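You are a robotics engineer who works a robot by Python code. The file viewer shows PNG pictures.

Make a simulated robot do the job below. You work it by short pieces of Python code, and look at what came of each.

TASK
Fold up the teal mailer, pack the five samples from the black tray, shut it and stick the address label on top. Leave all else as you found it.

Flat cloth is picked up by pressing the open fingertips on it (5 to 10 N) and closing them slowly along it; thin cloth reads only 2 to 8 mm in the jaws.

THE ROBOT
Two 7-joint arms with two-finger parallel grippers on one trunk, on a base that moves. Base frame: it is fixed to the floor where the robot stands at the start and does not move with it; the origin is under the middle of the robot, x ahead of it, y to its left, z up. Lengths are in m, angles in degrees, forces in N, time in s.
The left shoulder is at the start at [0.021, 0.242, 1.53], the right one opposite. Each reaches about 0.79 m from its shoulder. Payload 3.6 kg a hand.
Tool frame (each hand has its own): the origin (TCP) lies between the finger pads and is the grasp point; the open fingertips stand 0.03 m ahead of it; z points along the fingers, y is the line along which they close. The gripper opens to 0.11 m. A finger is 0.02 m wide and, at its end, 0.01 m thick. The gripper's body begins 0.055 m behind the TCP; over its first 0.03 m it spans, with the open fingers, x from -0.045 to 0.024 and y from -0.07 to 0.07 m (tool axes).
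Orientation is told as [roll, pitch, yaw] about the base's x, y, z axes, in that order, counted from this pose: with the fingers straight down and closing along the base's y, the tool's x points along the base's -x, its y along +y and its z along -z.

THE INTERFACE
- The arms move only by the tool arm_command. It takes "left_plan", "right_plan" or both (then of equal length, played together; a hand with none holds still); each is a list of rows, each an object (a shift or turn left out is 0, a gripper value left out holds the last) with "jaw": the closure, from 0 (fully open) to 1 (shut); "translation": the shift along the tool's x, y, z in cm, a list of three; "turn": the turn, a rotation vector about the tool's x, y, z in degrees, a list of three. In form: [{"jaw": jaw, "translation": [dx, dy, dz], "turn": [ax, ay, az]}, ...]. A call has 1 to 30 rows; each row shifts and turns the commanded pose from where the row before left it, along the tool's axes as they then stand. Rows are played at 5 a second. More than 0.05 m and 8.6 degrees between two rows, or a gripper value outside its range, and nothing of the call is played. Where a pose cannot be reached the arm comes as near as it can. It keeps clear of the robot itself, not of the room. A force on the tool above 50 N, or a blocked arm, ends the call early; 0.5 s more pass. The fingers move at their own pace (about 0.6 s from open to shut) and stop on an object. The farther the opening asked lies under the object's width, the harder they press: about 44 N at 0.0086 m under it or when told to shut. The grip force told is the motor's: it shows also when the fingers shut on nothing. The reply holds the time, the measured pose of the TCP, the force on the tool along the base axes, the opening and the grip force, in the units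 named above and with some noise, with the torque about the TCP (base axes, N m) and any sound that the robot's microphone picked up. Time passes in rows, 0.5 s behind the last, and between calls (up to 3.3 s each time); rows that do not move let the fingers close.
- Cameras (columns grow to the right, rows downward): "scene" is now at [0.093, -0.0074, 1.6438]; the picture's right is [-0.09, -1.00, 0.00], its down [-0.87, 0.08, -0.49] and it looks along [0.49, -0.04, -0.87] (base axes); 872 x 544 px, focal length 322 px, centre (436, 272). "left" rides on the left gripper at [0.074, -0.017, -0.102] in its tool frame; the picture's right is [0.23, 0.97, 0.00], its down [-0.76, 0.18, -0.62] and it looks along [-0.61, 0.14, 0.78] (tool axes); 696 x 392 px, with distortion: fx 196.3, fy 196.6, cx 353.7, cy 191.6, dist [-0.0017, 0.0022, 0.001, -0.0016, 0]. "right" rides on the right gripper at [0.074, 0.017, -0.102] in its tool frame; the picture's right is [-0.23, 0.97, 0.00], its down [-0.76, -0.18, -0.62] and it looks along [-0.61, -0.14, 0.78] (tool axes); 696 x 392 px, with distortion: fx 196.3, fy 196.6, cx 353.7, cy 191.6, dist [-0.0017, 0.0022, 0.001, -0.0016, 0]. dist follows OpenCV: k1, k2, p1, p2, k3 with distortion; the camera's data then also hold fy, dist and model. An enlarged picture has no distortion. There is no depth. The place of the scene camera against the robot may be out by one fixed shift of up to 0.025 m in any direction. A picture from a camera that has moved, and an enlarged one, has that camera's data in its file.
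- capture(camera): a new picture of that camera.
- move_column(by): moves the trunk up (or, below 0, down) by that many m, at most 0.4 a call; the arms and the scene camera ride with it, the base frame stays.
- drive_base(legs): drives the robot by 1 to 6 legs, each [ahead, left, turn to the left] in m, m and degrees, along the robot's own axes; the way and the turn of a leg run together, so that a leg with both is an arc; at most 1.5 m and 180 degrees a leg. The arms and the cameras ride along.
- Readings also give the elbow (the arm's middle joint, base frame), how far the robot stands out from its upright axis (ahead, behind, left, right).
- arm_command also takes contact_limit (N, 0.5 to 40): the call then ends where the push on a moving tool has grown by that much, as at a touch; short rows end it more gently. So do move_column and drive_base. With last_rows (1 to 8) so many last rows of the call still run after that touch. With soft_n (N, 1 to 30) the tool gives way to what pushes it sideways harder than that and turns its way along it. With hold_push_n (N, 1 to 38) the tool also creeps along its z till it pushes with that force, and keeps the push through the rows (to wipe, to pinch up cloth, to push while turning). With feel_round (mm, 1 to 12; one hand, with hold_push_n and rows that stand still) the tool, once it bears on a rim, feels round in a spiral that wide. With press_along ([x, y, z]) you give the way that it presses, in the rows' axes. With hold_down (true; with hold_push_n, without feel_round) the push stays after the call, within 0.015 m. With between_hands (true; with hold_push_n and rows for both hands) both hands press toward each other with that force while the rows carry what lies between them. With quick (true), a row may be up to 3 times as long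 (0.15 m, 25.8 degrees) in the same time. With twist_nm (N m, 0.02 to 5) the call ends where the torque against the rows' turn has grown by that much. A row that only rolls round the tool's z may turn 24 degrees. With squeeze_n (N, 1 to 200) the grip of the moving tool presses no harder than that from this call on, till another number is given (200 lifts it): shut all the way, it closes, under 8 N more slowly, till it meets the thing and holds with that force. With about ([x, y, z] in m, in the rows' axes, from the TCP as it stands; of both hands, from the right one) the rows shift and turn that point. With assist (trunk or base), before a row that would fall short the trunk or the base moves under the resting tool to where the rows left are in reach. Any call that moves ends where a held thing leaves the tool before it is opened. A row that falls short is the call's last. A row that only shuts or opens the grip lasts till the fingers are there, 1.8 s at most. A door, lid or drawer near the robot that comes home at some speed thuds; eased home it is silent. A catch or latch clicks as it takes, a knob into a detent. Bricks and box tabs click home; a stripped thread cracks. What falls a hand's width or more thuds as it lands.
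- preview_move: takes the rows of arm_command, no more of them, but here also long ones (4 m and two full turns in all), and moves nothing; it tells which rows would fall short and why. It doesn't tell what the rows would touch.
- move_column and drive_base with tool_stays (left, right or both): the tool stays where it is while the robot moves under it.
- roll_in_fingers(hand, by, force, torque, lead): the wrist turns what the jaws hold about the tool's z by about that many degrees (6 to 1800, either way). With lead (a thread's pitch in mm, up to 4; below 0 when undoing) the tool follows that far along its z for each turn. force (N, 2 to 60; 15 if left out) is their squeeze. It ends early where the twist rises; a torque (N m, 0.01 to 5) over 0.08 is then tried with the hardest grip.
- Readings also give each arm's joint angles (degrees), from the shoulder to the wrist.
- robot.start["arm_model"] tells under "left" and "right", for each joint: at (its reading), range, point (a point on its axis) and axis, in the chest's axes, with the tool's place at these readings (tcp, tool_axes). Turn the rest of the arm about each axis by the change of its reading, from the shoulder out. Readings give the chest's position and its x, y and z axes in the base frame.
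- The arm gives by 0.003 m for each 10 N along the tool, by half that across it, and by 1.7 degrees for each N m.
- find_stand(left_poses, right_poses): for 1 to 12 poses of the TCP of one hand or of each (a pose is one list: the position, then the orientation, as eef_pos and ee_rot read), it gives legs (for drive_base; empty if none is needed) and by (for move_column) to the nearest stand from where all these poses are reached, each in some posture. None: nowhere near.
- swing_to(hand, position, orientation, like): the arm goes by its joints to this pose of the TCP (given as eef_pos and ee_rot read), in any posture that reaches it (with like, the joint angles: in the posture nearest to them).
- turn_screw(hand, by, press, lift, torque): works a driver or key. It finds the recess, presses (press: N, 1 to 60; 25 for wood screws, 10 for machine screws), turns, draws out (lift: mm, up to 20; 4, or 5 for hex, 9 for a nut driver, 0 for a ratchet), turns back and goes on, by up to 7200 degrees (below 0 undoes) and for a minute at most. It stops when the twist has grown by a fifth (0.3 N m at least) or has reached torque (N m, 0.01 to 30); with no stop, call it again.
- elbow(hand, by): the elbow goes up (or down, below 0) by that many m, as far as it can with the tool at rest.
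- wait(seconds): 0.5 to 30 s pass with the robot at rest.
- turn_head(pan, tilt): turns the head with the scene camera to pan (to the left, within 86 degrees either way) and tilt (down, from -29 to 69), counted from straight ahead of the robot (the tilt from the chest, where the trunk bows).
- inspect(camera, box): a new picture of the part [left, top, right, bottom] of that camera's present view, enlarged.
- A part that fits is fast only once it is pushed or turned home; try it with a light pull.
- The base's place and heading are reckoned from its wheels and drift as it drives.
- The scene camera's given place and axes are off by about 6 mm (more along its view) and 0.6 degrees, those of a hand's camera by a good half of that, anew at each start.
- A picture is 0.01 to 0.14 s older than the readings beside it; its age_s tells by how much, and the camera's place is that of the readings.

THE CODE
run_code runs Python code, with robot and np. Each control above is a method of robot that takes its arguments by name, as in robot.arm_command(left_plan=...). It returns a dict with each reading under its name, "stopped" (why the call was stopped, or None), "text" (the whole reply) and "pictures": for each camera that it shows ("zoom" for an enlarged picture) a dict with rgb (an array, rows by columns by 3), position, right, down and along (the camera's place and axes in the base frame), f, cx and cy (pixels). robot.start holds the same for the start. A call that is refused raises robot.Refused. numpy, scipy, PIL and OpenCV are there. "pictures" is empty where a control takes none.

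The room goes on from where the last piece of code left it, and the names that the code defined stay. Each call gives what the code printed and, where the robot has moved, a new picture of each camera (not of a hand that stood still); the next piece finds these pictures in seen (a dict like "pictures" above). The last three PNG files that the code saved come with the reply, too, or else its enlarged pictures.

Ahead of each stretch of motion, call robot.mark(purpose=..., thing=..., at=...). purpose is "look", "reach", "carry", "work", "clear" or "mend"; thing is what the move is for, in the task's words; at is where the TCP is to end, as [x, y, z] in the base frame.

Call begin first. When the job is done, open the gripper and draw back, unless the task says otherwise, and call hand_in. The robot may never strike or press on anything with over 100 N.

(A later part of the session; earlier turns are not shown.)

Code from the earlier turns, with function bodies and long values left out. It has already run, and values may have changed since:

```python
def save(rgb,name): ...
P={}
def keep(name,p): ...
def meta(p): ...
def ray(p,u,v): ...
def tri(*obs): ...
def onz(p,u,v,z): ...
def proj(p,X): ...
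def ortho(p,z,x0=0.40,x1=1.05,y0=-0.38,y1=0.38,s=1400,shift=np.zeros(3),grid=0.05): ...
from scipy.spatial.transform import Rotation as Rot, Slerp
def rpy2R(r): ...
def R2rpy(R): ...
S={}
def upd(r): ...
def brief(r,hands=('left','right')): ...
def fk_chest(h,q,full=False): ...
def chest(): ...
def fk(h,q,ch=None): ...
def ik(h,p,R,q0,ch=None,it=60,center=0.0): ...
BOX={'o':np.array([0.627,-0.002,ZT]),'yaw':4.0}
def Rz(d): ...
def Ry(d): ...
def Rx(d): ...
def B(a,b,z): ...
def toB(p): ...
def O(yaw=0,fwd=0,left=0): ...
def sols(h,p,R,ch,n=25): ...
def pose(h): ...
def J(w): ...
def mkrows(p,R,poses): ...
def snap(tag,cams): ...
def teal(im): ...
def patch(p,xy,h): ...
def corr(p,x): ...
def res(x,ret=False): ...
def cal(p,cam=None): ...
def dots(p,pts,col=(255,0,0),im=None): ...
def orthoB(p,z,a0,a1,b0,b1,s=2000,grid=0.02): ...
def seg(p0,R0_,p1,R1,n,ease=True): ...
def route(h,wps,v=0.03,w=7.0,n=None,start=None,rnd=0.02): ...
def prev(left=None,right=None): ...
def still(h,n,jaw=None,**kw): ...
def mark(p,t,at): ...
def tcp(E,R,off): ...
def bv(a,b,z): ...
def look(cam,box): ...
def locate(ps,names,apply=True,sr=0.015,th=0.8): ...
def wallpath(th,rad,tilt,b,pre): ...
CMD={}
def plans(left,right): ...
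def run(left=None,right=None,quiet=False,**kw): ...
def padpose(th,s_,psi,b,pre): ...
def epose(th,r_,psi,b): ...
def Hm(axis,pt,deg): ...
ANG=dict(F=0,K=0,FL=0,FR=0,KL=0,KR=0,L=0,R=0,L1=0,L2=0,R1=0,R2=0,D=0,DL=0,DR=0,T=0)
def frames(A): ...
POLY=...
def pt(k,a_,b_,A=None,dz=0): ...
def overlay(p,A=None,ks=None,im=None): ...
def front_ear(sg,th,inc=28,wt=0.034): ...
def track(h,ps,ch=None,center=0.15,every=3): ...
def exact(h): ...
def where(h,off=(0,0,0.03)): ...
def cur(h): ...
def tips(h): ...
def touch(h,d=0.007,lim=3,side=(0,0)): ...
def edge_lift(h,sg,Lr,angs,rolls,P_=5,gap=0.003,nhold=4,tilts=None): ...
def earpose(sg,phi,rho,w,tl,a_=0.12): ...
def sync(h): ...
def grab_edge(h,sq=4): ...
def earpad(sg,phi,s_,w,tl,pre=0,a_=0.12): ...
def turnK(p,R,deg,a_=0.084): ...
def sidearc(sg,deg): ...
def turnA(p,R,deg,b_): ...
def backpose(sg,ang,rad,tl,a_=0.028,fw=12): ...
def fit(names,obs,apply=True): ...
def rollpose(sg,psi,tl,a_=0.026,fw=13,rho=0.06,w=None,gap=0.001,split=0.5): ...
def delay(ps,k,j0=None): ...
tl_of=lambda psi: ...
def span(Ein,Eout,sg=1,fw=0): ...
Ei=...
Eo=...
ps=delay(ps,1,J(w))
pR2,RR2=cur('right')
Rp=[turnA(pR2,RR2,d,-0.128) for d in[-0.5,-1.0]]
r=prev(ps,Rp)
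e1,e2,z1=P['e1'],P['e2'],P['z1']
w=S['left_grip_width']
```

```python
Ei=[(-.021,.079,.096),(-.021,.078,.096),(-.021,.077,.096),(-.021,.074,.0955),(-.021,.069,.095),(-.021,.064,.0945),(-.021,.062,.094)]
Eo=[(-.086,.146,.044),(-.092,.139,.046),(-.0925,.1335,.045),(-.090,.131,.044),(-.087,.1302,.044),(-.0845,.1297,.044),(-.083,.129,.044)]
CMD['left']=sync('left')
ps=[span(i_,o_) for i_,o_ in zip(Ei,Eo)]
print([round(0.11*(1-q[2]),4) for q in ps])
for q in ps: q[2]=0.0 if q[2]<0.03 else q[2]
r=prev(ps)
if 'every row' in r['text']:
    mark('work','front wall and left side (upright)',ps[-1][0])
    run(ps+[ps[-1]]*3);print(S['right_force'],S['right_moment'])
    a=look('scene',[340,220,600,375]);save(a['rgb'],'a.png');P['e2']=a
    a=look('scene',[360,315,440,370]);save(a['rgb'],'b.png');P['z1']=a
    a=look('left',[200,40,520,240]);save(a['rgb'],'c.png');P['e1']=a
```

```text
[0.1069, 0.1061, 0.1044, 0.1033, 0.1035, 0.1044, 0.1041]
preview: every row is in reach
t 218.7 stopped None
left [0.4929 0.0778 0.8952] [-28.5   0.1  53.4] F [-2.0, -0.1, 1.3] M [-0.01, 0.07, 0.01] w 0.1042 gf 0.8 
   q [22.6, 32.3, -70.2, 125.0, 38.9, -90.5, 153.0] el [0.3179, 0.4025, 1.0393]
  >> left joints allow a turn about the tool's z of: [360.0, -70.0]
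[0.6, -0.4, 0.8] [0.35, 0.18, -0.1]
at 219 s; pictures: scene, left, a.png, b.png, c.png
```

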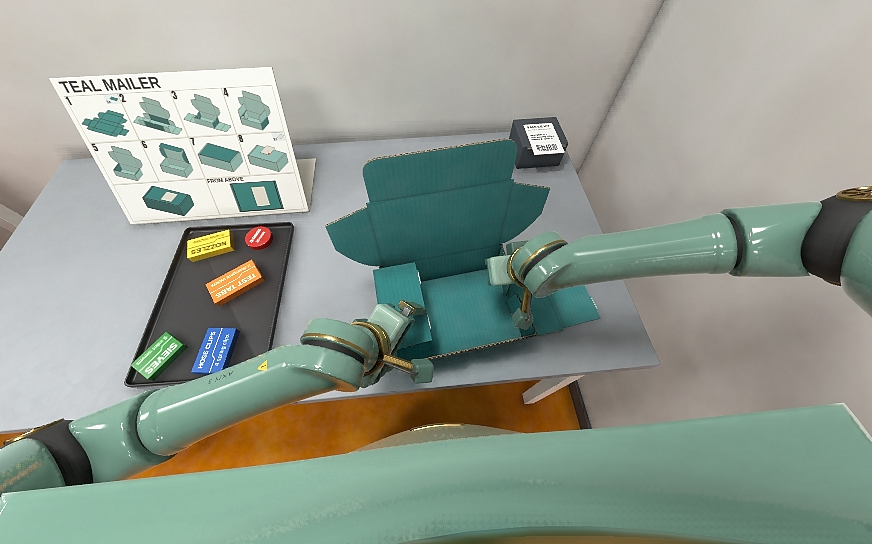

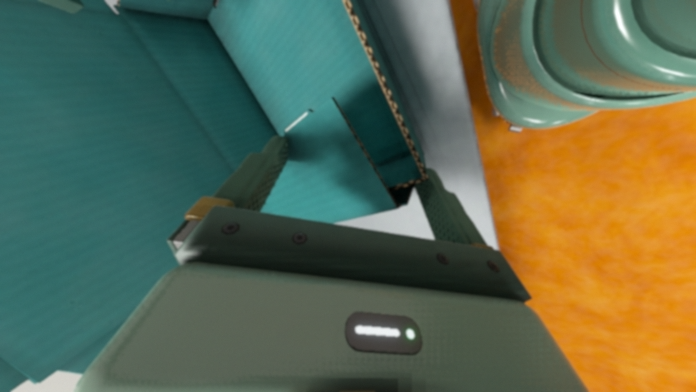

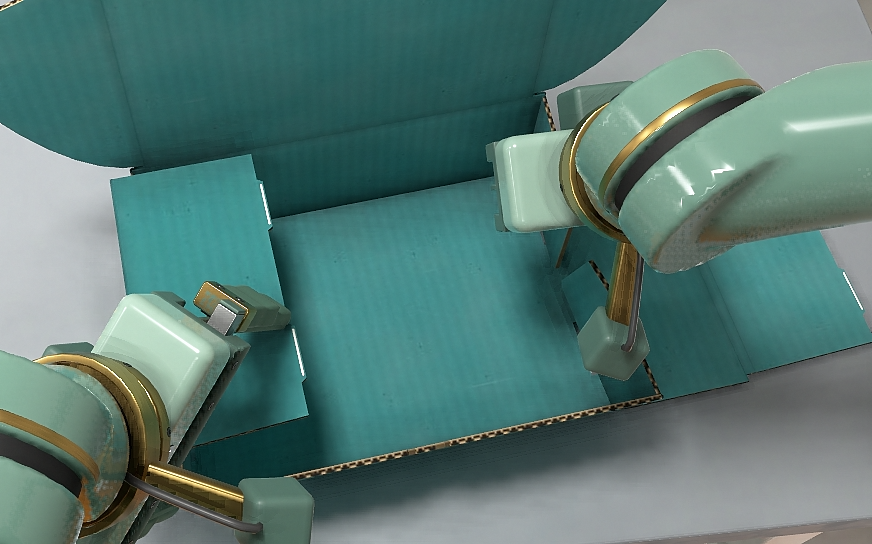

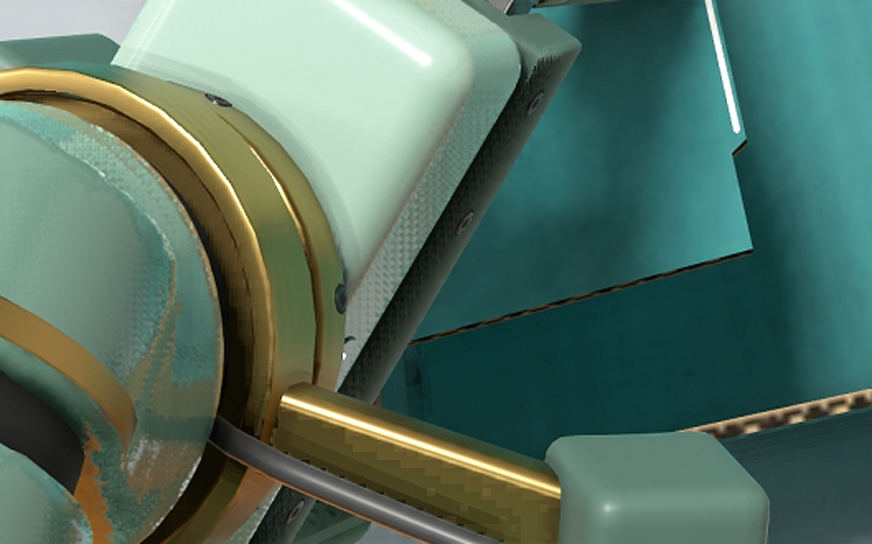

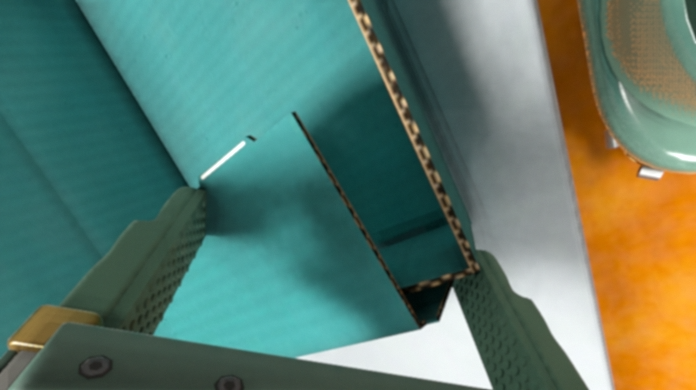

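```python
e1,e2,z1=P['e1'],P['e2'],P['z1']
z2=look('left',[370,150,470,220]);P['z2']=z2;save(z2['rgb'],'a.png')
ANG.update(L=84)
fit(['da','db','dyaw','F','L','L1','L2','K'],[(e2,'R',-.0855,-.21,748,383,.001),(e2,'F',-.165,-.125,661,398),(e2,'K',.1655,-.125,545,94),(e2,'L2',.0785,.2955,251,154,-.001),(e2,'L1',.082,.2165,111,180,-.001),(e2,'K',.1655,.125,135,169),
(z1,'L2',-.0785,.2955,751,250),(e1,'F',-.165,.125,474,270),(e1,'L',-.0855,.21,437,320),(e1,'L1',-.082,.2165,420,325),(e1,'L2',-.0785,.2955,295,113)])
save(dots(z2,tips('left'),im=overlay(z2)),'b.png');save(overlay(e2),'c.png')
w=S['left_grip_width'];print(where('left',(0,-w/2,.03)),where('left',(0,w/2,.03)),[toB(t).round(4) for t in tips('left')])
print(pt('L2',-.0785,.2955),pt('L',-.0855,.128+.044),pt('F',-.084-.045,.125))
```

```text
{'da': 0.1, 'db': -1.1, 'dyaw': -0.2, 'F': 76.6, 'L': 86.4, 'L1': -10.9, 'L2': 102.5, 'K': 86.0} res mm [ 1.9 -0.2  1.  -0.7  0.4 -0.6  0.4  0.3  0.5 -0.7 -2.5  0.5  0.8  1.3
  1.   4.1 -0.8  0.2  0.8  4.  -0.8  1. ]
[-0.0235  0.0624  0.0925] [-0.0856  0.1297  0.0428] [array([-0.0162,  0.0691,  0.0925]), array([-0.0782,  0.1365,  0.0428]), array([-0.0309,  0.0556,  0.0925]), array([-0.0929,  0.123 ,  0.0428])]
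[-0.0785      0.05575747  0.09188688] [-0.0855      0.13073241  0.04501508] [-0.09444684  0.125       0.04487058]
at 219 s; pictures: a.png, b.png, c.png
```

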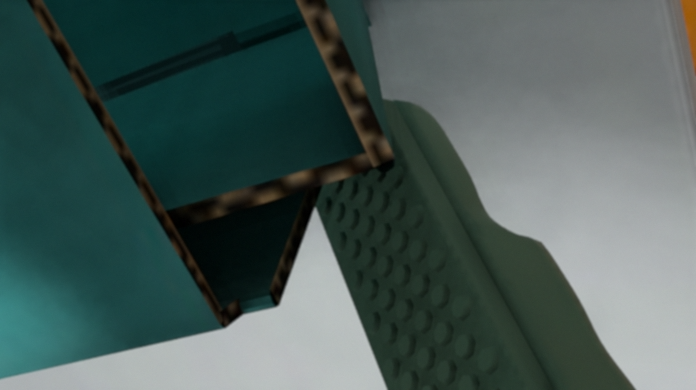

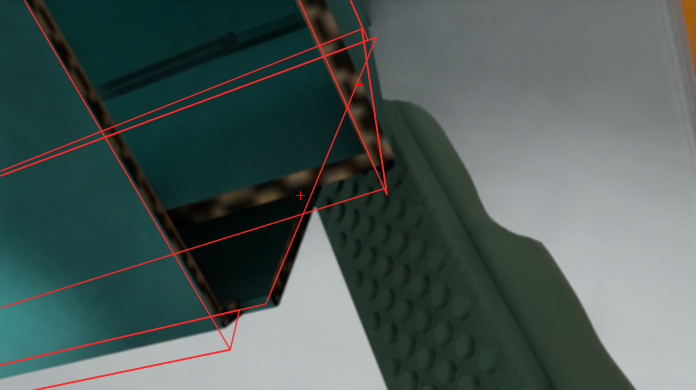

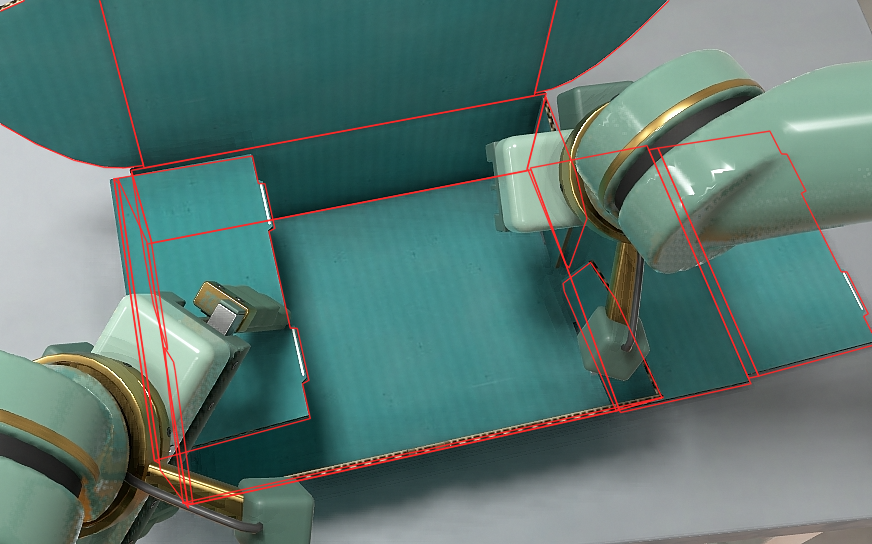

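```python
p,R=cur('left');w=S['left_grip_width']
Ei0=toB(p+R@[0,-w/2,.03]);Eo0=toB(p+R@[0,w/2,.03]);print(Ei0,Eo0)
di=[(-.002,.005,0),(-.004,.011,0),(-.006,.016,.0005),(-.007,.018,.001),(-.007,.018,.001)]
do=[(-.0005,.0005,0),(-.002,.002,-.003),(-.004,.001,-.006),(-.0055,-.002,-.007),(-.005,-.003,-.007)]
ps=[span(Ei0+np.array(i_),Eo0+np.array(o_)) for i_,o_ in zip(di,do)]
print([round(0.11*(1-q[2]),4) for q in ps])
for k in(2,3,4): ps[k][2]=ps[4][2]
ps=delay(ps,1,J(w))
r=prev(ps)
if 'every row' in r['text']:
    mark('mend','front wall and left side (upright)',ps[-1][0])
    run(ps+[ps[-1]]*2)
    a=look('scene',[340,220,600,375]);save(a['rgb'],'a.png');P['e2']=a
    a=look('left',[200,40,520,240]);save(a['rgb'],'b.png');P['e1']=a
    z2=look('left',[360,145,460,215]);P['z2']=z2;save(z2['rgb'],'c.png')
```

```text
[-0.0212554   0.06297034  0.09402842] [-0.08350176  0.12988329  0.04397158]
[0.1005, 0.099, 0.0976, 0.0962, 0.0954]
preview: every row is in reach
t 220.4 stopped None
left [0.4826 0.0829 0.8894] [-37.2  -0.3  63.3] F [0.4, -0.3, -0.4] M [-0.02, -0.02, 0.05] w 0.0954 gf 0.1 
   q [6.9, 30.9, -62.8, 126.5, 17.1, -83.4, 154.2] el [0.2499, 0.3922, 1.0213]
  >> left joints allow a turn about the tool's z of: [360.0, -70.0]
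at 220 s; pictures: scene, left, a.png, b.png, c.png
```

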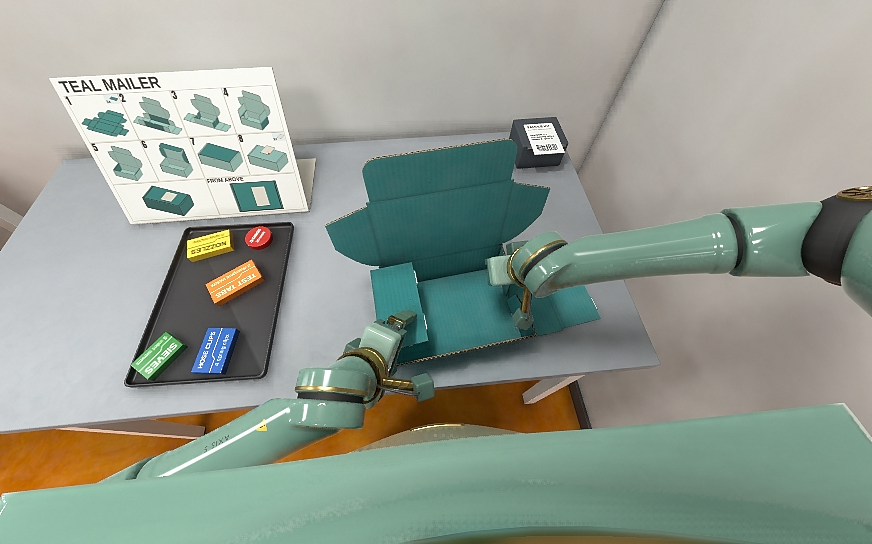

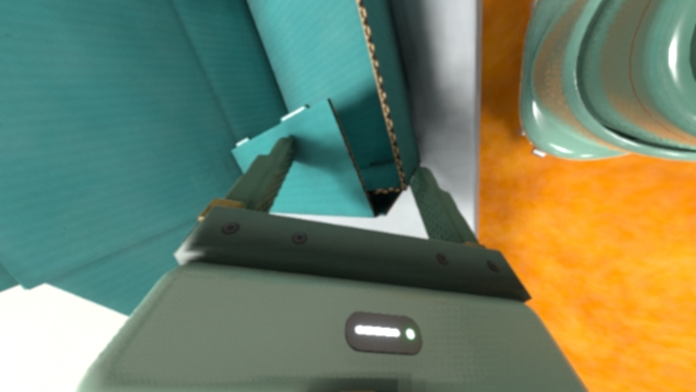

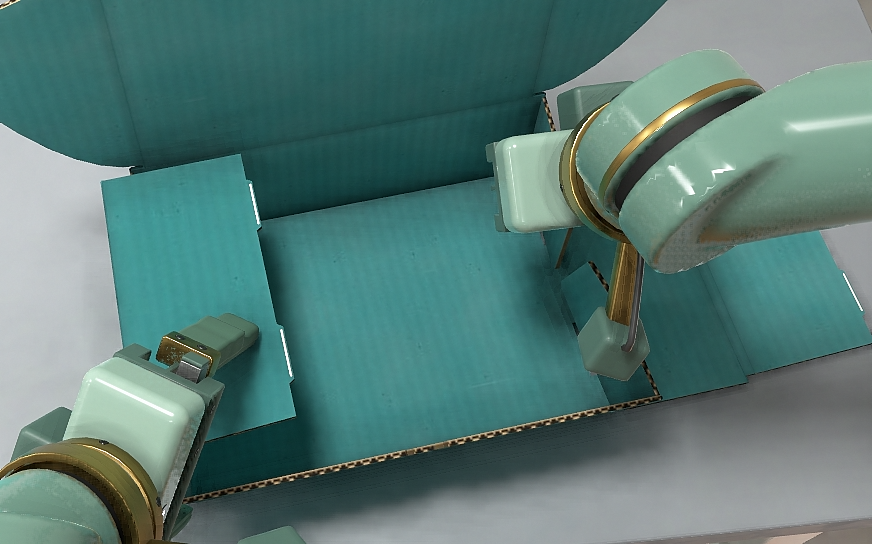

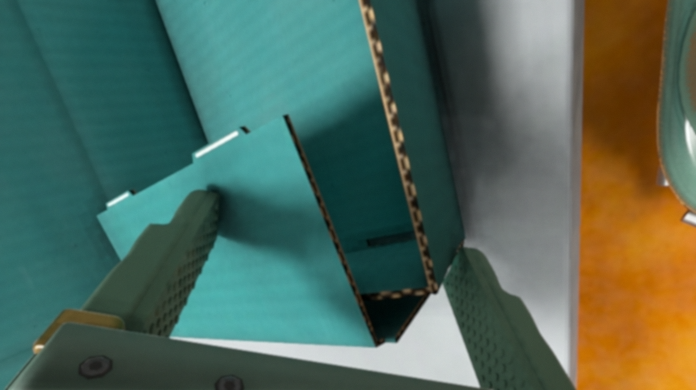

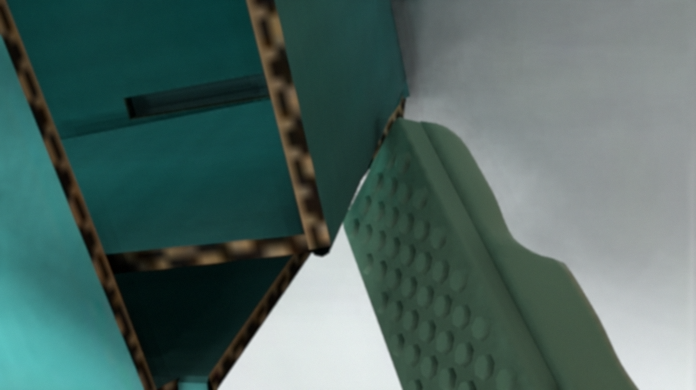

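```python
import inspect as _i
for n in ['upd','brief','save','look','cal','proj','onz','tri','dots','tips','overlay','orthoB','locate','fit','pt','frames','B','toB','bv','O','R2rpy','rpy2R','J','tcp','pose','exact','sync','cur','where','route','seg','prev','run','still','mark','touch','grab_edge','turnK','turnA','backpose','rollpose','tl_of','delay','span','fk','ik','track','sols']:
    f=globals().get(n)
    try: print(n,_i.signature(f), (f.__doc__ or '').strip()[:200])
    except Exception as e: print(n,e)
print(ANG); print(BOX); print(list(POLY.keys()))
print({k:(np.round(v[0],4),np.round(R2rpy(v[1]),1),v[2]) for k,v in CMD.items()})
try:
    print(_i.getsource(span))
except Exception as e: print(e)
print(list(P.keys())[-30:])
```

```text
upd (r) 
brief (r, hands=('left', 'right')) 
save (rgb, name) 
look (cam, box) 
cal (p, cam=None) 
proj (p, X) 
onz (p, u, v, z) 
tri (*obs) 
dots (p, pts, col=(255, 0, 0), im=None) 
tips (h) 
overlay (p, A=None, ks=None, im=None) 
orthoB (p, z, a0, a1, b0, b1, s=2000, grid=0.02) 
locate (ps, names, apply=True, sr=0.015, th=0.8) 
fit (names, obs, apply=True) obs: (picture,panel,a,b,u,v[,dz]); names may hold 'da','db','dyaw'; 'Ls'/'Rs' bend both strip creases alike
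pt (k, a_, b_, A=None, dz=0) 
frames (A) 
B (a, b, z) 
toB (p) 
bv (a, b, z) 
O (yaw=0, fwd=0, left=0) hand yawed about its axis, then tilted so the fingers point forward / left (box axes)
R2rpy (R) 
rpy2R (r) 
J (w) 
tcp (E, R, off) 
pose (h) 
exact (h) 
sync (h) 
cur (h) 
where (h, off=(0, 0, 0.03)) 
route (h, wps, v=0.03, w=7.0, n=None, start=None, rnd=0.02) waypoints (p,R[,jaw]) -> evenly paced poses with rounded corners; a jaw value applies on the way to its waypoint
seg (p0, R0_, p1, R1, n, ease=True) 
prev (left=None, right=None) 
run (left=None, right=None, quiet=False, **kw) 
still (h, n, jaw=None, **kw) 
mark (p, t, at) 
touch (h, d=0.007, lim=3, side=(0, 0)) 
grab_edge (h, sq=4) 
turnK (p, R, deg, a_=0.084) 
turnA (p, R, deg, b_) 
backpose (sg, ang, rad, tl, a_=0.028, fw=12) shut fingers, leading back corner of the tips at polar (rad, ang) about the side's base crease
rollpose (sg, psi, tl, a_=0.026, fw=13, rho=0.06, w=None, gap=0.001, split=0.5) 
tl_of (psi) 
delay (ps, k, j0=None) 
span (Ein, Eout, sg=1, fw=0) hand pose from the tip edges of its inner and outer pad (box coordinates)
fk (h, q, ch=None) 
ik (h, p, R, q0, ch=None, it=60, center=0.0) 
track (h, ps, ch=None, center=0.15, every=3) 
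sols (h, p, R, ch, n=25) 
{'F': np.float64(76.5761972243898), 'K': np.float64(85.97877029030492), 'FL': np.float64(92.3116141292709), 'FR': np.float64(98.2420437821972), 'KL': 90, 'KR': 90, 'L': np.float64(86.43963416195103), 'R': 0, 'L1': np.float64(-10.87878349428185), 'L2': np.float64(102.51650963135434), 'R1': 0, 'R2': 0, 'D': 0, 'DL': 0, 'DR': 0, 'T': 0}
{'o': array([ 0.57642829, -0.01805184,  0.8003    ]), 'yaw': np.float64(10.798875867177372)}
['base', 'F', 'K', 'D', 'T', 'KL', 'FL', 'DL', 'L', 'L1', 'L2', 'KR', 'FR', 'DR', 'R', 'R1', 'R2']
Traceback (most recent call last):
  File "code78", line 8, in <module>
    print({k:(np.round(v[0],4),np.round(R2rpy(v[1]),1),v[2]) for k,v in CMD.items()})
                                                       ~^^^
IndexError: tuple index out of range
at 220 s; pictures: none, as the robot has not moved
```

```python
print(CMD)
print({k:v for k,v in S.items() if k not in('pictures','text')})
print(list(P.keys())[-30:])
for c in ['scene','left','right']:
    r=robot.capture(camera=c)
    P['n_'+c]=r['pictures'][c]
    save(r['pictures'][c]['rgb'],'n_'+c)
```

```text
{'right': (array([ 0.63230886, -0.12932018,  0.86909089]), array([[-0.87214648, -0.10779275,  0.47722242],
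       [-0.10632641,  0.99387332,  0.0301749 ],
       [-0.47755126, -0.02442441, -0.87826433]])), 'left': (array([0.48328089, 0.08124294, 0.89011061]), array([[-0.44638008, -0.71022567,  0.5443568 ],
       [-0.89484346,  0.35428609, -0.27154473],
       [ 0.        , -0.60832628, -0.79368705]]))}
{'stopped': None, 'time': 220.4, 'left_eef_pos': [0.4826, 0.0829, 0.8894], 'left_ee_rot': [-37.2, -0.3, 63.3], 'left_force': [0.4, -0.3, -0.4], 'left_moment': [-0.02, -0.02, 0.05], 'left_grip_width': 0.0954, 'left_finger_force': 0.1, 'left_joint angles': [6.9, 30.9, -62.8, 126.5, 17.1, -83.4, 154.2], 'left_elbow': [0.2499, 0.3922, 1.0213], 'right_eef_pos': [0.6332, -0.1304, 0.8754], 'right_ee_rot': [-0.7, -28.3, 6.3], 'right_force': [0.2, -0.4, 1.3], 'right_moment': [0.32, 0.2, -0.07], 'right_grip_width': 0.0019, 'right_finger_force': 44.2, 'right_joint angles': [63.6, 39.8, -105.1, 109.4, 45.2, -77.4, 112.0], 'right_elbow': [0.4937, -0.3952, 1.165], 'trunk travel left (down, up)': [-0.415, 0.348], 'robot x, y, heading': [0.2014, 0.0079, 3.9], 'stands out': [0.444, 0.31, 0.451, 0.488], 'chest position': [0.2261, 0.0101, 1.303], 'chest axes': [[0.9957, 0.0665, -0.0647], [-0.0667, 0.9978, 0.0001], [0.0646, 0.0042, 0.9979]], 'head pan, tilt': [-5.2, 60.6], 'left hand out of reach, approached as far as the arm can': 'row 1', "left joints allow a turn about the tool's z of": [360.0, -70.0], "right joints allow a turn about the tool's z of": [130.0, -310.0], 'left_mean force': [0.3, 0.25, 0.61], 'left_still pressing with': 30, 'right_mean force': [-0.21, -0.82, 1.81], 'stopped in row 5 (right hand)': "the force on the tool changed by as much as was asked; the commanded pose now lies on the row's line, as far along as the tool got", '3.53 times; it has an f, cx and cy of its own': '',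 '3.01 times; it has an f, cx and cy of its own': '', '2.49 times; it has an f, cx and cy of its own': '', '1.69 times; it has an f, cx and cy of its own': '', 'right_still pressing with': 26, '2.77 times; it has an f, cx and cy of its own': '', '2.43 times; it has an f, cx and cy of its own': '', '1.94 times; it has an f, cx and cy of its own': '', '8.72 times; it has an f, cx and cy of its own': '', '3.63 times; it has an f, cx and cy of its own': '', '2.59 times; it has an f, cx and cy of its own': '', '2.60 times; it has an f, cx and cy of its own': '', 'stopped in row 7 (right hand)': "the force on the tool changed by as much as was asked; the commanded pose now lies on the row's line, as far along as the tool got", '5.44 times; it has an f, cx and cy of its own': '', '13.60 times; it has an f, cx and cy of its own': '', '4.33 times; it has an f, cx and cy of its own': '', '8.37 times; it has an f, cx and cy of its own': '', '3.25 times; it has an f, cx and cy of its own': '', '3.16 times; it has an f, cx and cy of its own': '', '3.96 times; it has an f, cx and cy of its own': '', '3.20 times; it has an f, cx and cy of its own': '', '4.32 times; it has an f, cx and cy of its own': '', 'stopped in row 8 (left hand)': "the force on the tool changed by as much as was asked; the commanded pose now lies on the row's line, as far along as the tool got", '3.24 times; it has an f, cx and cy of its own': '', '2.13 times; it has an f, cx and cy of its own': '', 'stopped in row 10 (left hand)': "the force on the tool changed by as much as was asked; the commanded pose now lies on the row's line, as far along as the tool got", '1.85 times; it has an f, cx and cy of its own': '', '3.51 times; it has an f, cx and cy of its own': '', '2.29 times; it has an f, cx and cy of its own':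 '', '1.62 times; it has an f, cx and cy of its own': '', '2.91 times; it has an f, cx and cy of its own': '', '7.25 times; it has an f, cx and cy of its own': '', '1.50 times; it has an f, cx and cy of its own': '', '12.09 times; it has an f, cx and cy of its own': '', '4.59 times; it has an f, cx and cy of its own': '', '3.35 times; it has an f, cx and cy of its own': '', '9.89 times; it has an f, cx and cy of its own': '', '5.56 times; it has an f, cx and cy of its own': ''}
['s1', 's2', 'r1', 'f1', 'f2', 'f3', 'sfull', 'base', 'p1left', 'p1right', 'p1scene', 'Ascene', 'Ascenetray', 'Aright', 'Aleft', 'Alefttray', 'Bscene', 'Bscene2', 'Bright', 'Bleft', 'Bleft2', 'wr', 'ws', 'w150', 'e1', 'e2', 'e3', 'z1', 'z2', 'z3']
Traceback (most recent call last):
  File "code79", line 8, in <module>
    save(r['pictures'][c]['rgb'],'n_'+c)
    ~~~~^^^^^^^^^^^^^^^^^^^^^^^^^^^^^^^^
  File "code1", line 7, in save
    Image.fromarray(np.asarray(rgb).astype(np.uint8)).save(name)
    ~~~~~~~~~~~~~~~~~~~~~~~~~~~~~~~~~~~~~~~~~~~~~~~~~~~~~~^^^^^^
ValueError: unknown file extension:
at 220 s; pictures: none, as the robot has not moved
```

```python
for k in list(S.keys()):
    if 'times;' in k or 'stopped in' in k or 'out of reach' in k: del S[k]
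for c in ['scene','left','right']:
    r=robot.capture(camera=c)
    P['n_'+c]=r['pictures'][c]
    save(r['pictures'][c]['rgb'],'n_'+c+'.png')
```

```text
at 220 s; pictures: n_scene.png, n_left.png, n_right.png
```

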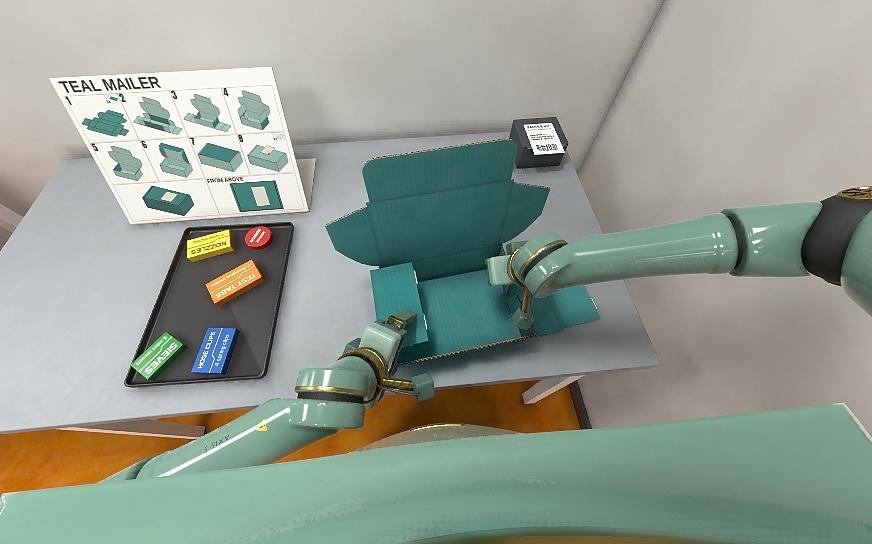

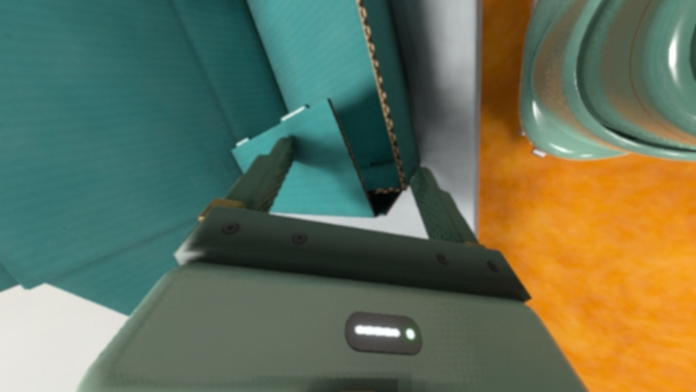

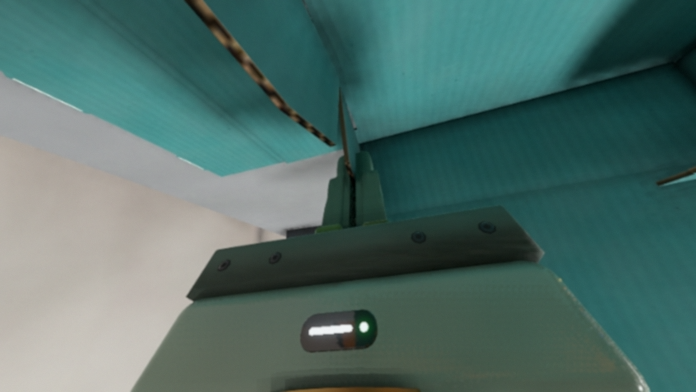

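```python
ANG.update(L=82,L1=18,L2=78)
p=look('left',[200,60,500,260]); P['nl']=p
q=look('scene',[330,220,620,400]); P['ns']=q
im=overlay(p,ks=['F','FL','L','L1','L2']); 
print(type(im))
save(np.array(im),'o1.png'); save(p['rgb'],'o0.png')
save(np.array(overlay(q)),'o2.png')
print(toB(where('left')), [toB(t) for t in tips('left')] )
```

```text
<class 'numpy.ndarray'>
[-0.60174704  0.23984381 -0.7357    ] [array([-0.02348495,  0.08941809,  0.0934766 ]), array([-0.08353396,  0.13611422,  0.03590275]), array([-0.0356739 ,  0.07356224,  0.09332944]), array([-0.0957229 ,  0.12025837,  0.03575559])]
at 220 s; pictures: o1.png, o0.png, o2.png
```

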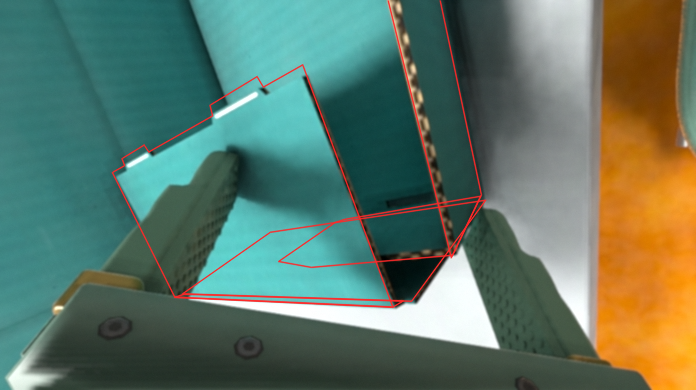

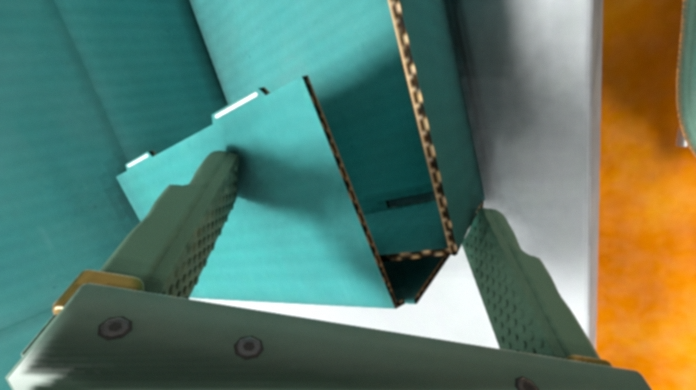

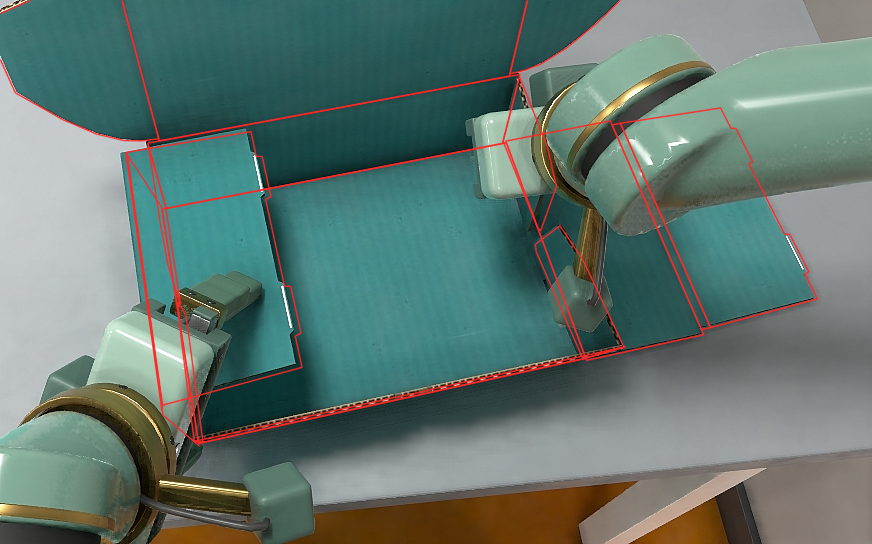

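```python
p0,R0=CMD['left'][:2]
j0=J(0.0954)
print(cur('left'))
d=bv(0.0078,-0.0028,0)
mark('work','teal mailer: push the front-left corner upright',p0+d)
ps=[[p0+d*t,R0,None] for t in (0.25,0.55,0.85,1.0)]
try:
    print(span((-0.028,0.081,0.095),(-0.0885,0.127,0.037)))
except Exception as e: print(e)
import dis
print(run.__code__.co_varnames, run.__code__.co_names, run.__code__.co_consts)
```

```text
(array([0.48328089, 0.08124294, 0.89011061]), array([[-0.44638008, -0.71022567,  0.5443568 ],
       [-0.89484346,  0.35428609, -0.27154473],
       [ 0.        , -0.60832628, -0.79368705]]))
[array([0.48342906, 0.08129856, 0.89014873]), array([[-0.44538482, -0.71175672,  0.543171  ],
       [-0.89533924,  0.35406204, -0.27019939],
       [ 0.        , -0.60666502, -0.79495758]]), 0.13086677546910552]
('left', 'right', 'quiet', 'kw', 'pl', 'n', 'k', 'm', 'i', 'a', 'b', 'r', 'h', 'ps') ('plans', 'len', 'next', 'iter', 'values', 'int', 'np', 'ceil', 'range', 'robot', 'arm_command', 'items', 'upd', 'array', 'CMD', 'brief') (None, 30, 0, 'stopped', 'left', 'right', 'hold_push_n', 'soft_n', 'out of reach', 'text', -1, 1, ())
at 220 s; pictures: none, as the robot has not moved
```

```python
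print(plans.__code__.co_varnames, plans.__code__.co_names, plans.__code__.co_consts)
j0=0.1309
ps=[[p0+d*t,R0,None] for t in (0.25,0.55,0.85,1.0)]
print(plans(ps,None))
```

```text
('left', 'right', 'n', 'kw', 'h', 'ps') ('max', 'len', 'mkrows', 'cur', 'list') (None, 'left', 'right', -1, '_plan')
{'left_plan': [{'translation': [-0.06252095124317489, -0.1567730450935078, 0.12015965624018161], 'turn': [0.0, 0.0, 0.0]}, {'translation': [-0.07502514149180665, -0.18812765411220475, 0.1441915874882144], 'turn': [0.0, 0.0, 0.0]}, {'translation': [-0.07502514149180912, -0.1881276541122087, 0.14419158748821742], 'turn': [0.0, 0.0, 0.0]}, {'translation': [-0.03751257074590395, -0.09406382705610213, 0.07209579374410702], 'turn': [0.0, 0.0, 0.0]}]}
at 220 s; pictures: none, as the robot has not moved
```

```python
r=run(left=ps,contact_limit=20)
p=look('left',[200,60,500,260]); P['nl']=p
q=look('scene',[330,220,620,400]); P['ns']=q
save(p['rgb'],'o0.png'); save(np.array(overlay(p,ks=['F','FL','L','L1','L2'])),'o1.png')
save(np.array(overlay(q)),'o2.png')
print([np.round(toB(t),4) for t in tips('left')] )
```

```text
t 221.5 stopped None
left [0.4876 0.0823 0.8905] [-36.7  -0.5  63.1] F [-5.1, 2.8, 2.2] M [0.18, 0.26, -0.02] w 0.0958 gf 2.4 
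   q [4.4, 28.6, -58.8, 125.6, 18.3, -83.5, 149.7] el [0.2374, 0.3807, 1.0169]
  >> left joints allow a turn about the tool's z of: [360.0, -70.0]
[array([-0.0172,  0.0859,  0.0949]), array([-0.0777,  0.1333,  0.0378]), array([-0.0294,  0.0701,  0.0948]), array([-0.09  ,  0.1175,  0.0376])]
at 222 s; pictures: scene, left, o0.png, o1.png, o2.png
```

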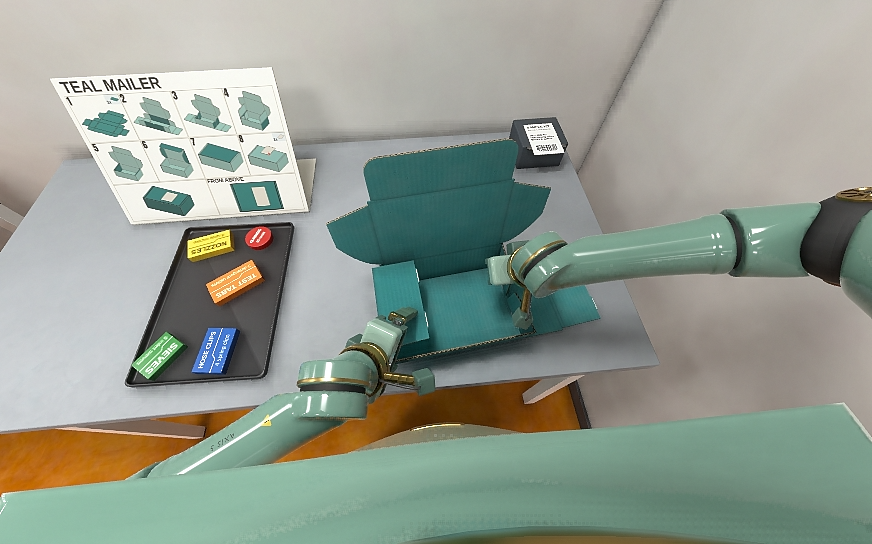

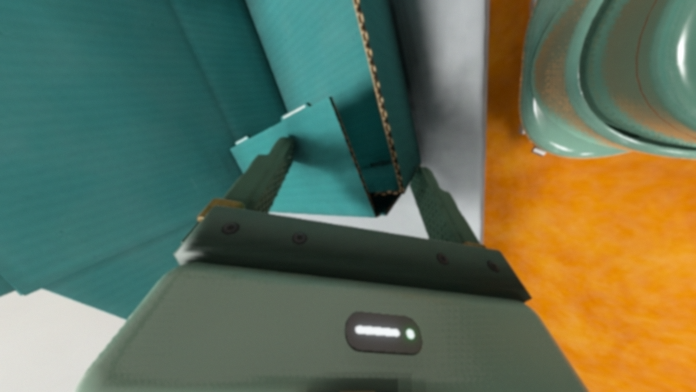

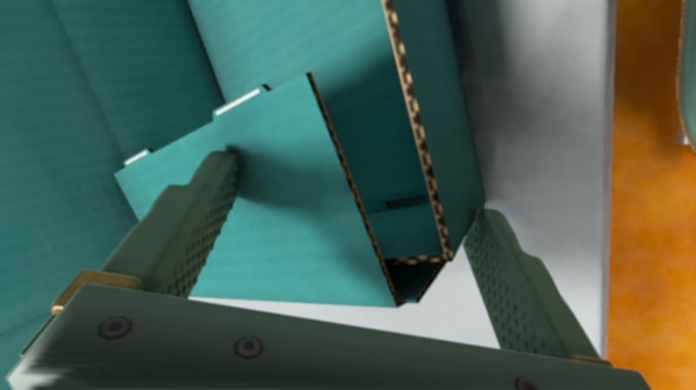

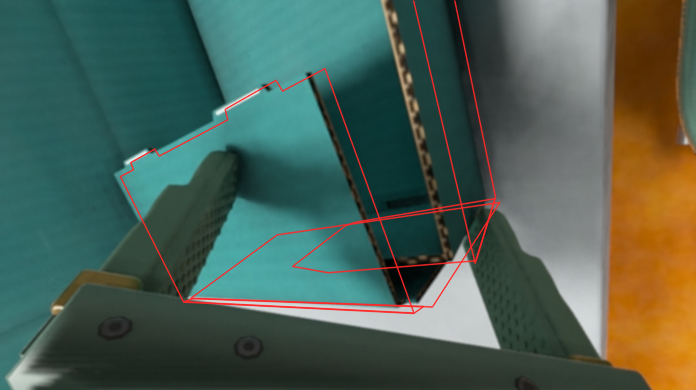

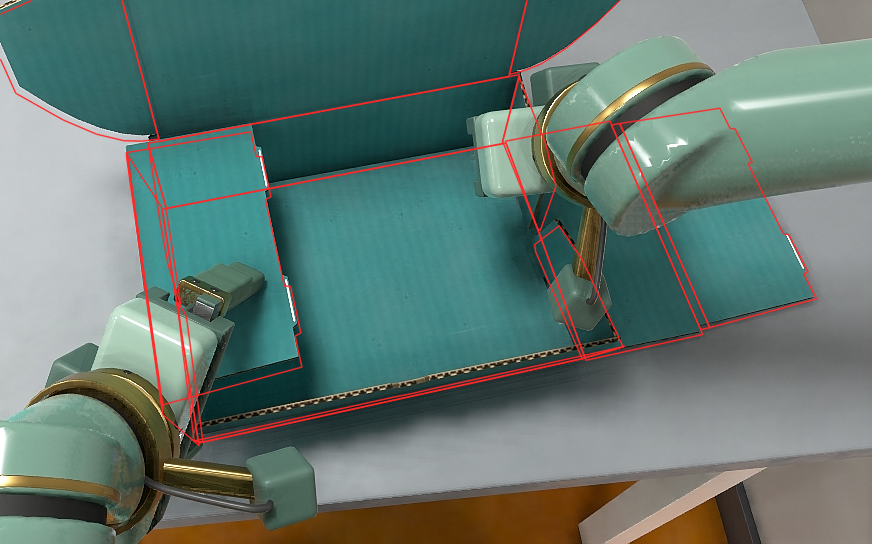

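```python
for k in ['F','L','L1','L2','FL','KL','R2','D','DL','T','K']: print(k,np.round(POLY[k],4).tolist())
p=look('left',[320,130,440,230]); P['nl2']=p; save(p['rgb'],'o0.png')
pr=look('right',[0,0,696,392]); P['nr']=pr; save(np.array(overlay(pr)),'o1.png')
save(q['rgb'],'o2.png')
```

```text
F [[-0.084, 0.125], [-0.165, 0.125], [-0.165, 0.011], [-0.154, 0.0], [-0.165, -0.011], [-0.165, -0.125], [-0.084, -0.125]]
L [[-0.0855, 0.128], [-0.0855, 0.21], [0.0855, 0.21], [0.0855, 0.128]]
L1 [[-0.082, 0.21], [-0.082, 0.2165], [0.082, 0.2165], [0.082, 0.21]]
L2 [[-0.082, 0.2165], [-0.0785, 0.2955], [-0.06, 0.2955], [-0.059, 0.299], [-0.03, 0.299], [-0.029, 0.2955], [0.029, 0.2955], [0.03, 0.299], [0.059, 0.299], [0.06, 0.2955], [0.0785, 0.2955], [0.082, 0.2165]]
FL [[-0.087, 0.125], [-0.087, 0.2], [-0.091, 0.2045], [-0.148, 0.2045], [-0.16, 0.18], [-0.163, 0.125]]
KL [[0.087, 0.125], [0.087, 0.2], [0.091, 0.2045], [0.148, 0.2045], [0.16, 0.18], [0.163, 0.125]]
R2 [[-0.082, -0.2165], [-0.0785, -0.2955], [-0.06, -0.2955], [-0.059, -0.299], [-0.03, -0.299], [-0.029, -0.2955], [0.029, -0.2955], [0.03, -0.299], [0.059, -0.299], [0.06, -0.2955], [0.0785, -0.2955], [0.082, -0.2165]]
D [[0.1655, 0.1175], [0.3305, 0.1175], [0.3305, -0.1175], [0.1655, -0.1175]]
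DL [[0.168, 0.1175], [0.169, 0.128], [0.173, 0.139], [0.185, 0.154], [0.205, 0.17], [0.237, 0.1895], [0.298, 0.1895], [0.3225, 0.1175]]
T [[0.3305, 0.112], [0.39, 0.112], [0.401, 0.107], [0.4055, 0.096], [0.4055, -0.096], [0.401, -0.107], [0.39, -0.112], [0.3305, -0.112]]
K [[0.084, 0.125], [0.1655, 0.125], [0.1655, -0.125], [0.084, -0.125]]
at 222 s; pictures: o0.png, o1.png, o2.png
```

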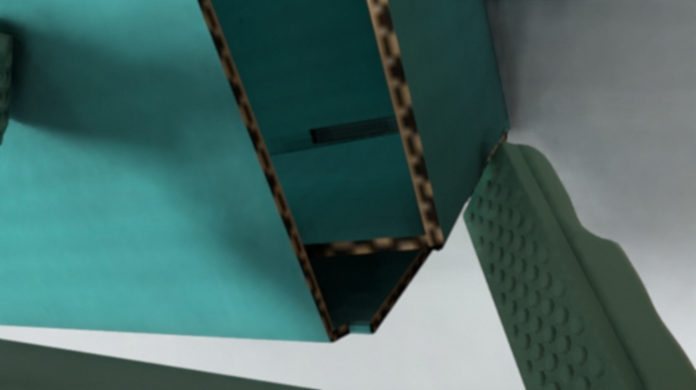

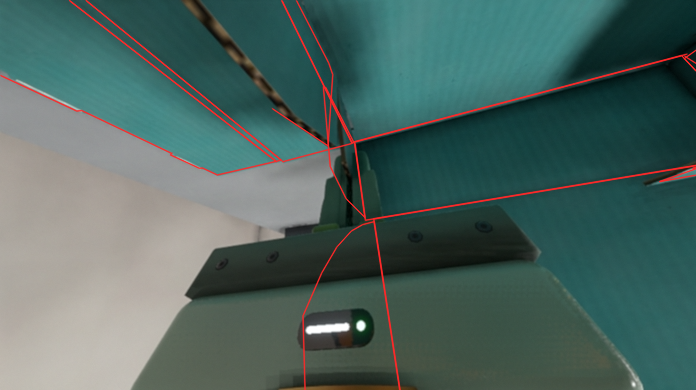

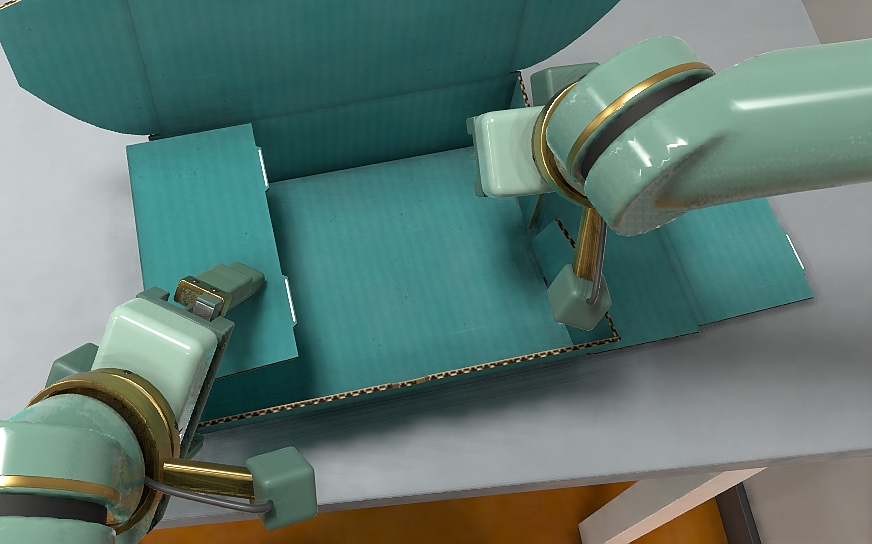

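```python
q=P['ns'];p2=P['nl2'];p1=P['nl'];pr=P['nr']
obs=[(q,'F',-0.165,-0.125,617,339),(q,'R2',-0.0785,-0.2955,813,297),(q,'R',-0.0855,-0.21,699,333),
(q,'L2',0.0785,0.2955,252,124),(q,'L2',-0.0785,0.2955,298,357),(q,'L2',0.082,0.2165,127,146),
(p2,'F',-0.165,0.125,434,241),(p2,'L',-0.0855,0.21,374,330),(p2,'L2',-0.082,0.2165,335,340),(p2,'F',-0.084,0.125,505,135),
(p1,'L2',-0.0785,0.2955,310,74),(p1,'L2',0.0785,0.2955,115,174),(pr,'R2',0.0785,-0.2955,219,175),(pr,'K',0.084,0.125,672,59)]
fit(['da','db','dyaw','F','L','L1','L2'],obs)
print(BOX,ANG)
save(np.array(overlay(p1,ks=['F','FL','L','L1','L2'])),'o0.png');save(np.array(overlay(p2,ks=['F','FL','L','L1','L2'])),'o1.png');save(np.array(overlay(q)),'o2.png')
print([np.round(toB(t),4) for t in tips('left')] )
```

```text
{'da': 4.2, 'db': 0.8, 'dyaw': -0.5, 'F': 78.4, 'L': 84.3, 'L1': 2.0, 'L2': 91.6} res mm [ 0.5 -1.  -0.1 -0.  -0.2 -1.2 -0.2  0.2  1.2  0.7  0.7 -1.4  1.   4.1
 -0.7  0.2  0.   2.   0.6 -1.5  0.4 -0.2 -0.4  0.6 -1.6  0.   0.7  4.5]
{'o': array([ 0.5803714 , -0.01650296,  0.8003    ]), 'yaw': np.float64(10.259619584790595)} {'F': np.float64(78.39826157689387), 'K': np.float64(85.97877029030492), 'FL': np.float64(92.3116141292709), 'FR': np.float64(98.2420437821972), 'KL': 90, 'KR': 90, 'L': np.float64(84.32303041085144), 'R': 0, 'L1': np.float64(2.0461730997259417), 'L2': np.float64(91.60633066008498), 'R1': 0, 'R2': 0, 'D': 0, 'DL': 0, 'DR': 0, 'T': 0}
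[array([-0.0222,  0.0849,  0.0949]), array([-0.0831,  0.1318,  0.0378]), array([-0.0343,  0.069 ,  0.0948]), array([-0.0952,  0.1158,  0.0376])]
at 222 s; pictures: o0.png, o1.png, o2.png
```

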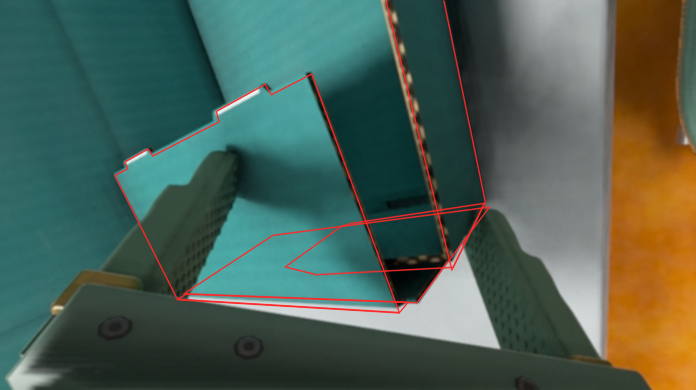

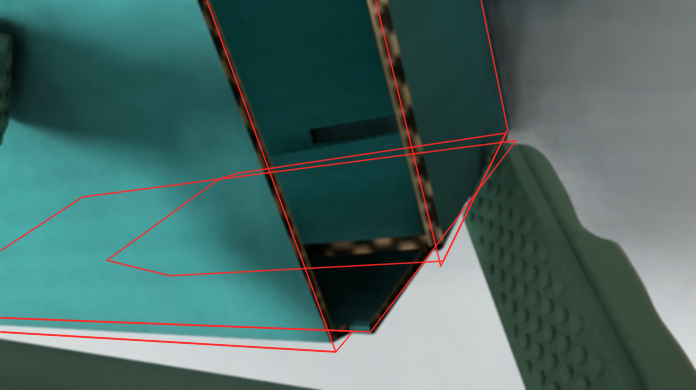

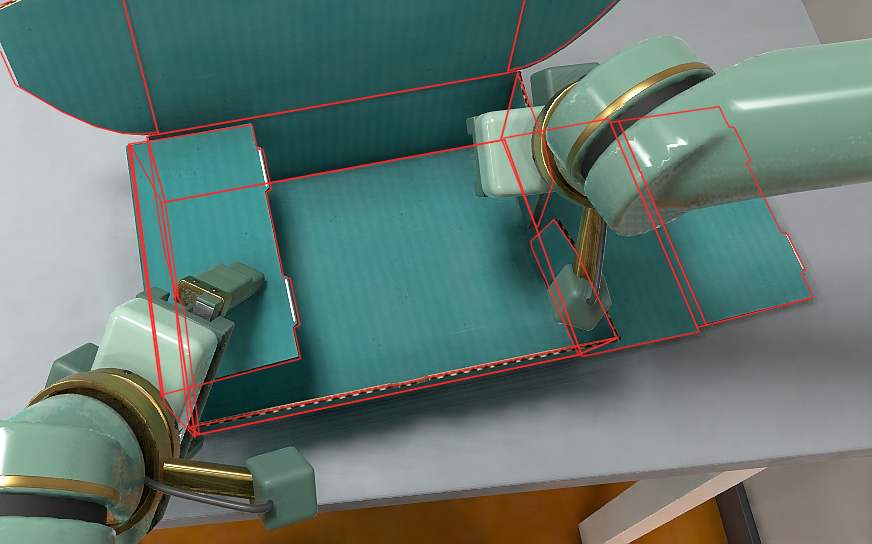

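```python
r=robot.capture(camera='right'); upd(r)
print({k:v for k,v in r.items() if k.startswith(('right_','left_'))})
print(S['right_eef_pos'],S['right_ee_rot'],S['right_force'],S['right_moment'])
print([np.round(toB(t),4) for t in tips('right')])
pr=look('right',[250,60,450,240]); save(np.array(overlay(pr)),'o0.png'); save(pr['rgb'],'o1.png')
q=look('scene',[440,110,580,300]); save(np.array(overlay(q)),'o2.png')
```

```text
{}
[0.6343, -0.1324, 0.8749] [-1.1, -28.9, 6.2] [3.4, -3.2, 1.2] [0.35, -0.03, -0.19]
[array([ 0.0576, -0.1237,  0.0529]), array([ 0.0577, -0.1219,  0.0529]), array([ 0.0401, -0.1225,  0.0433]), array([ 0.0402, -0.1206,  0.0433])]
at 222 s; pictures: o0.png, o1.png, o2.png
```

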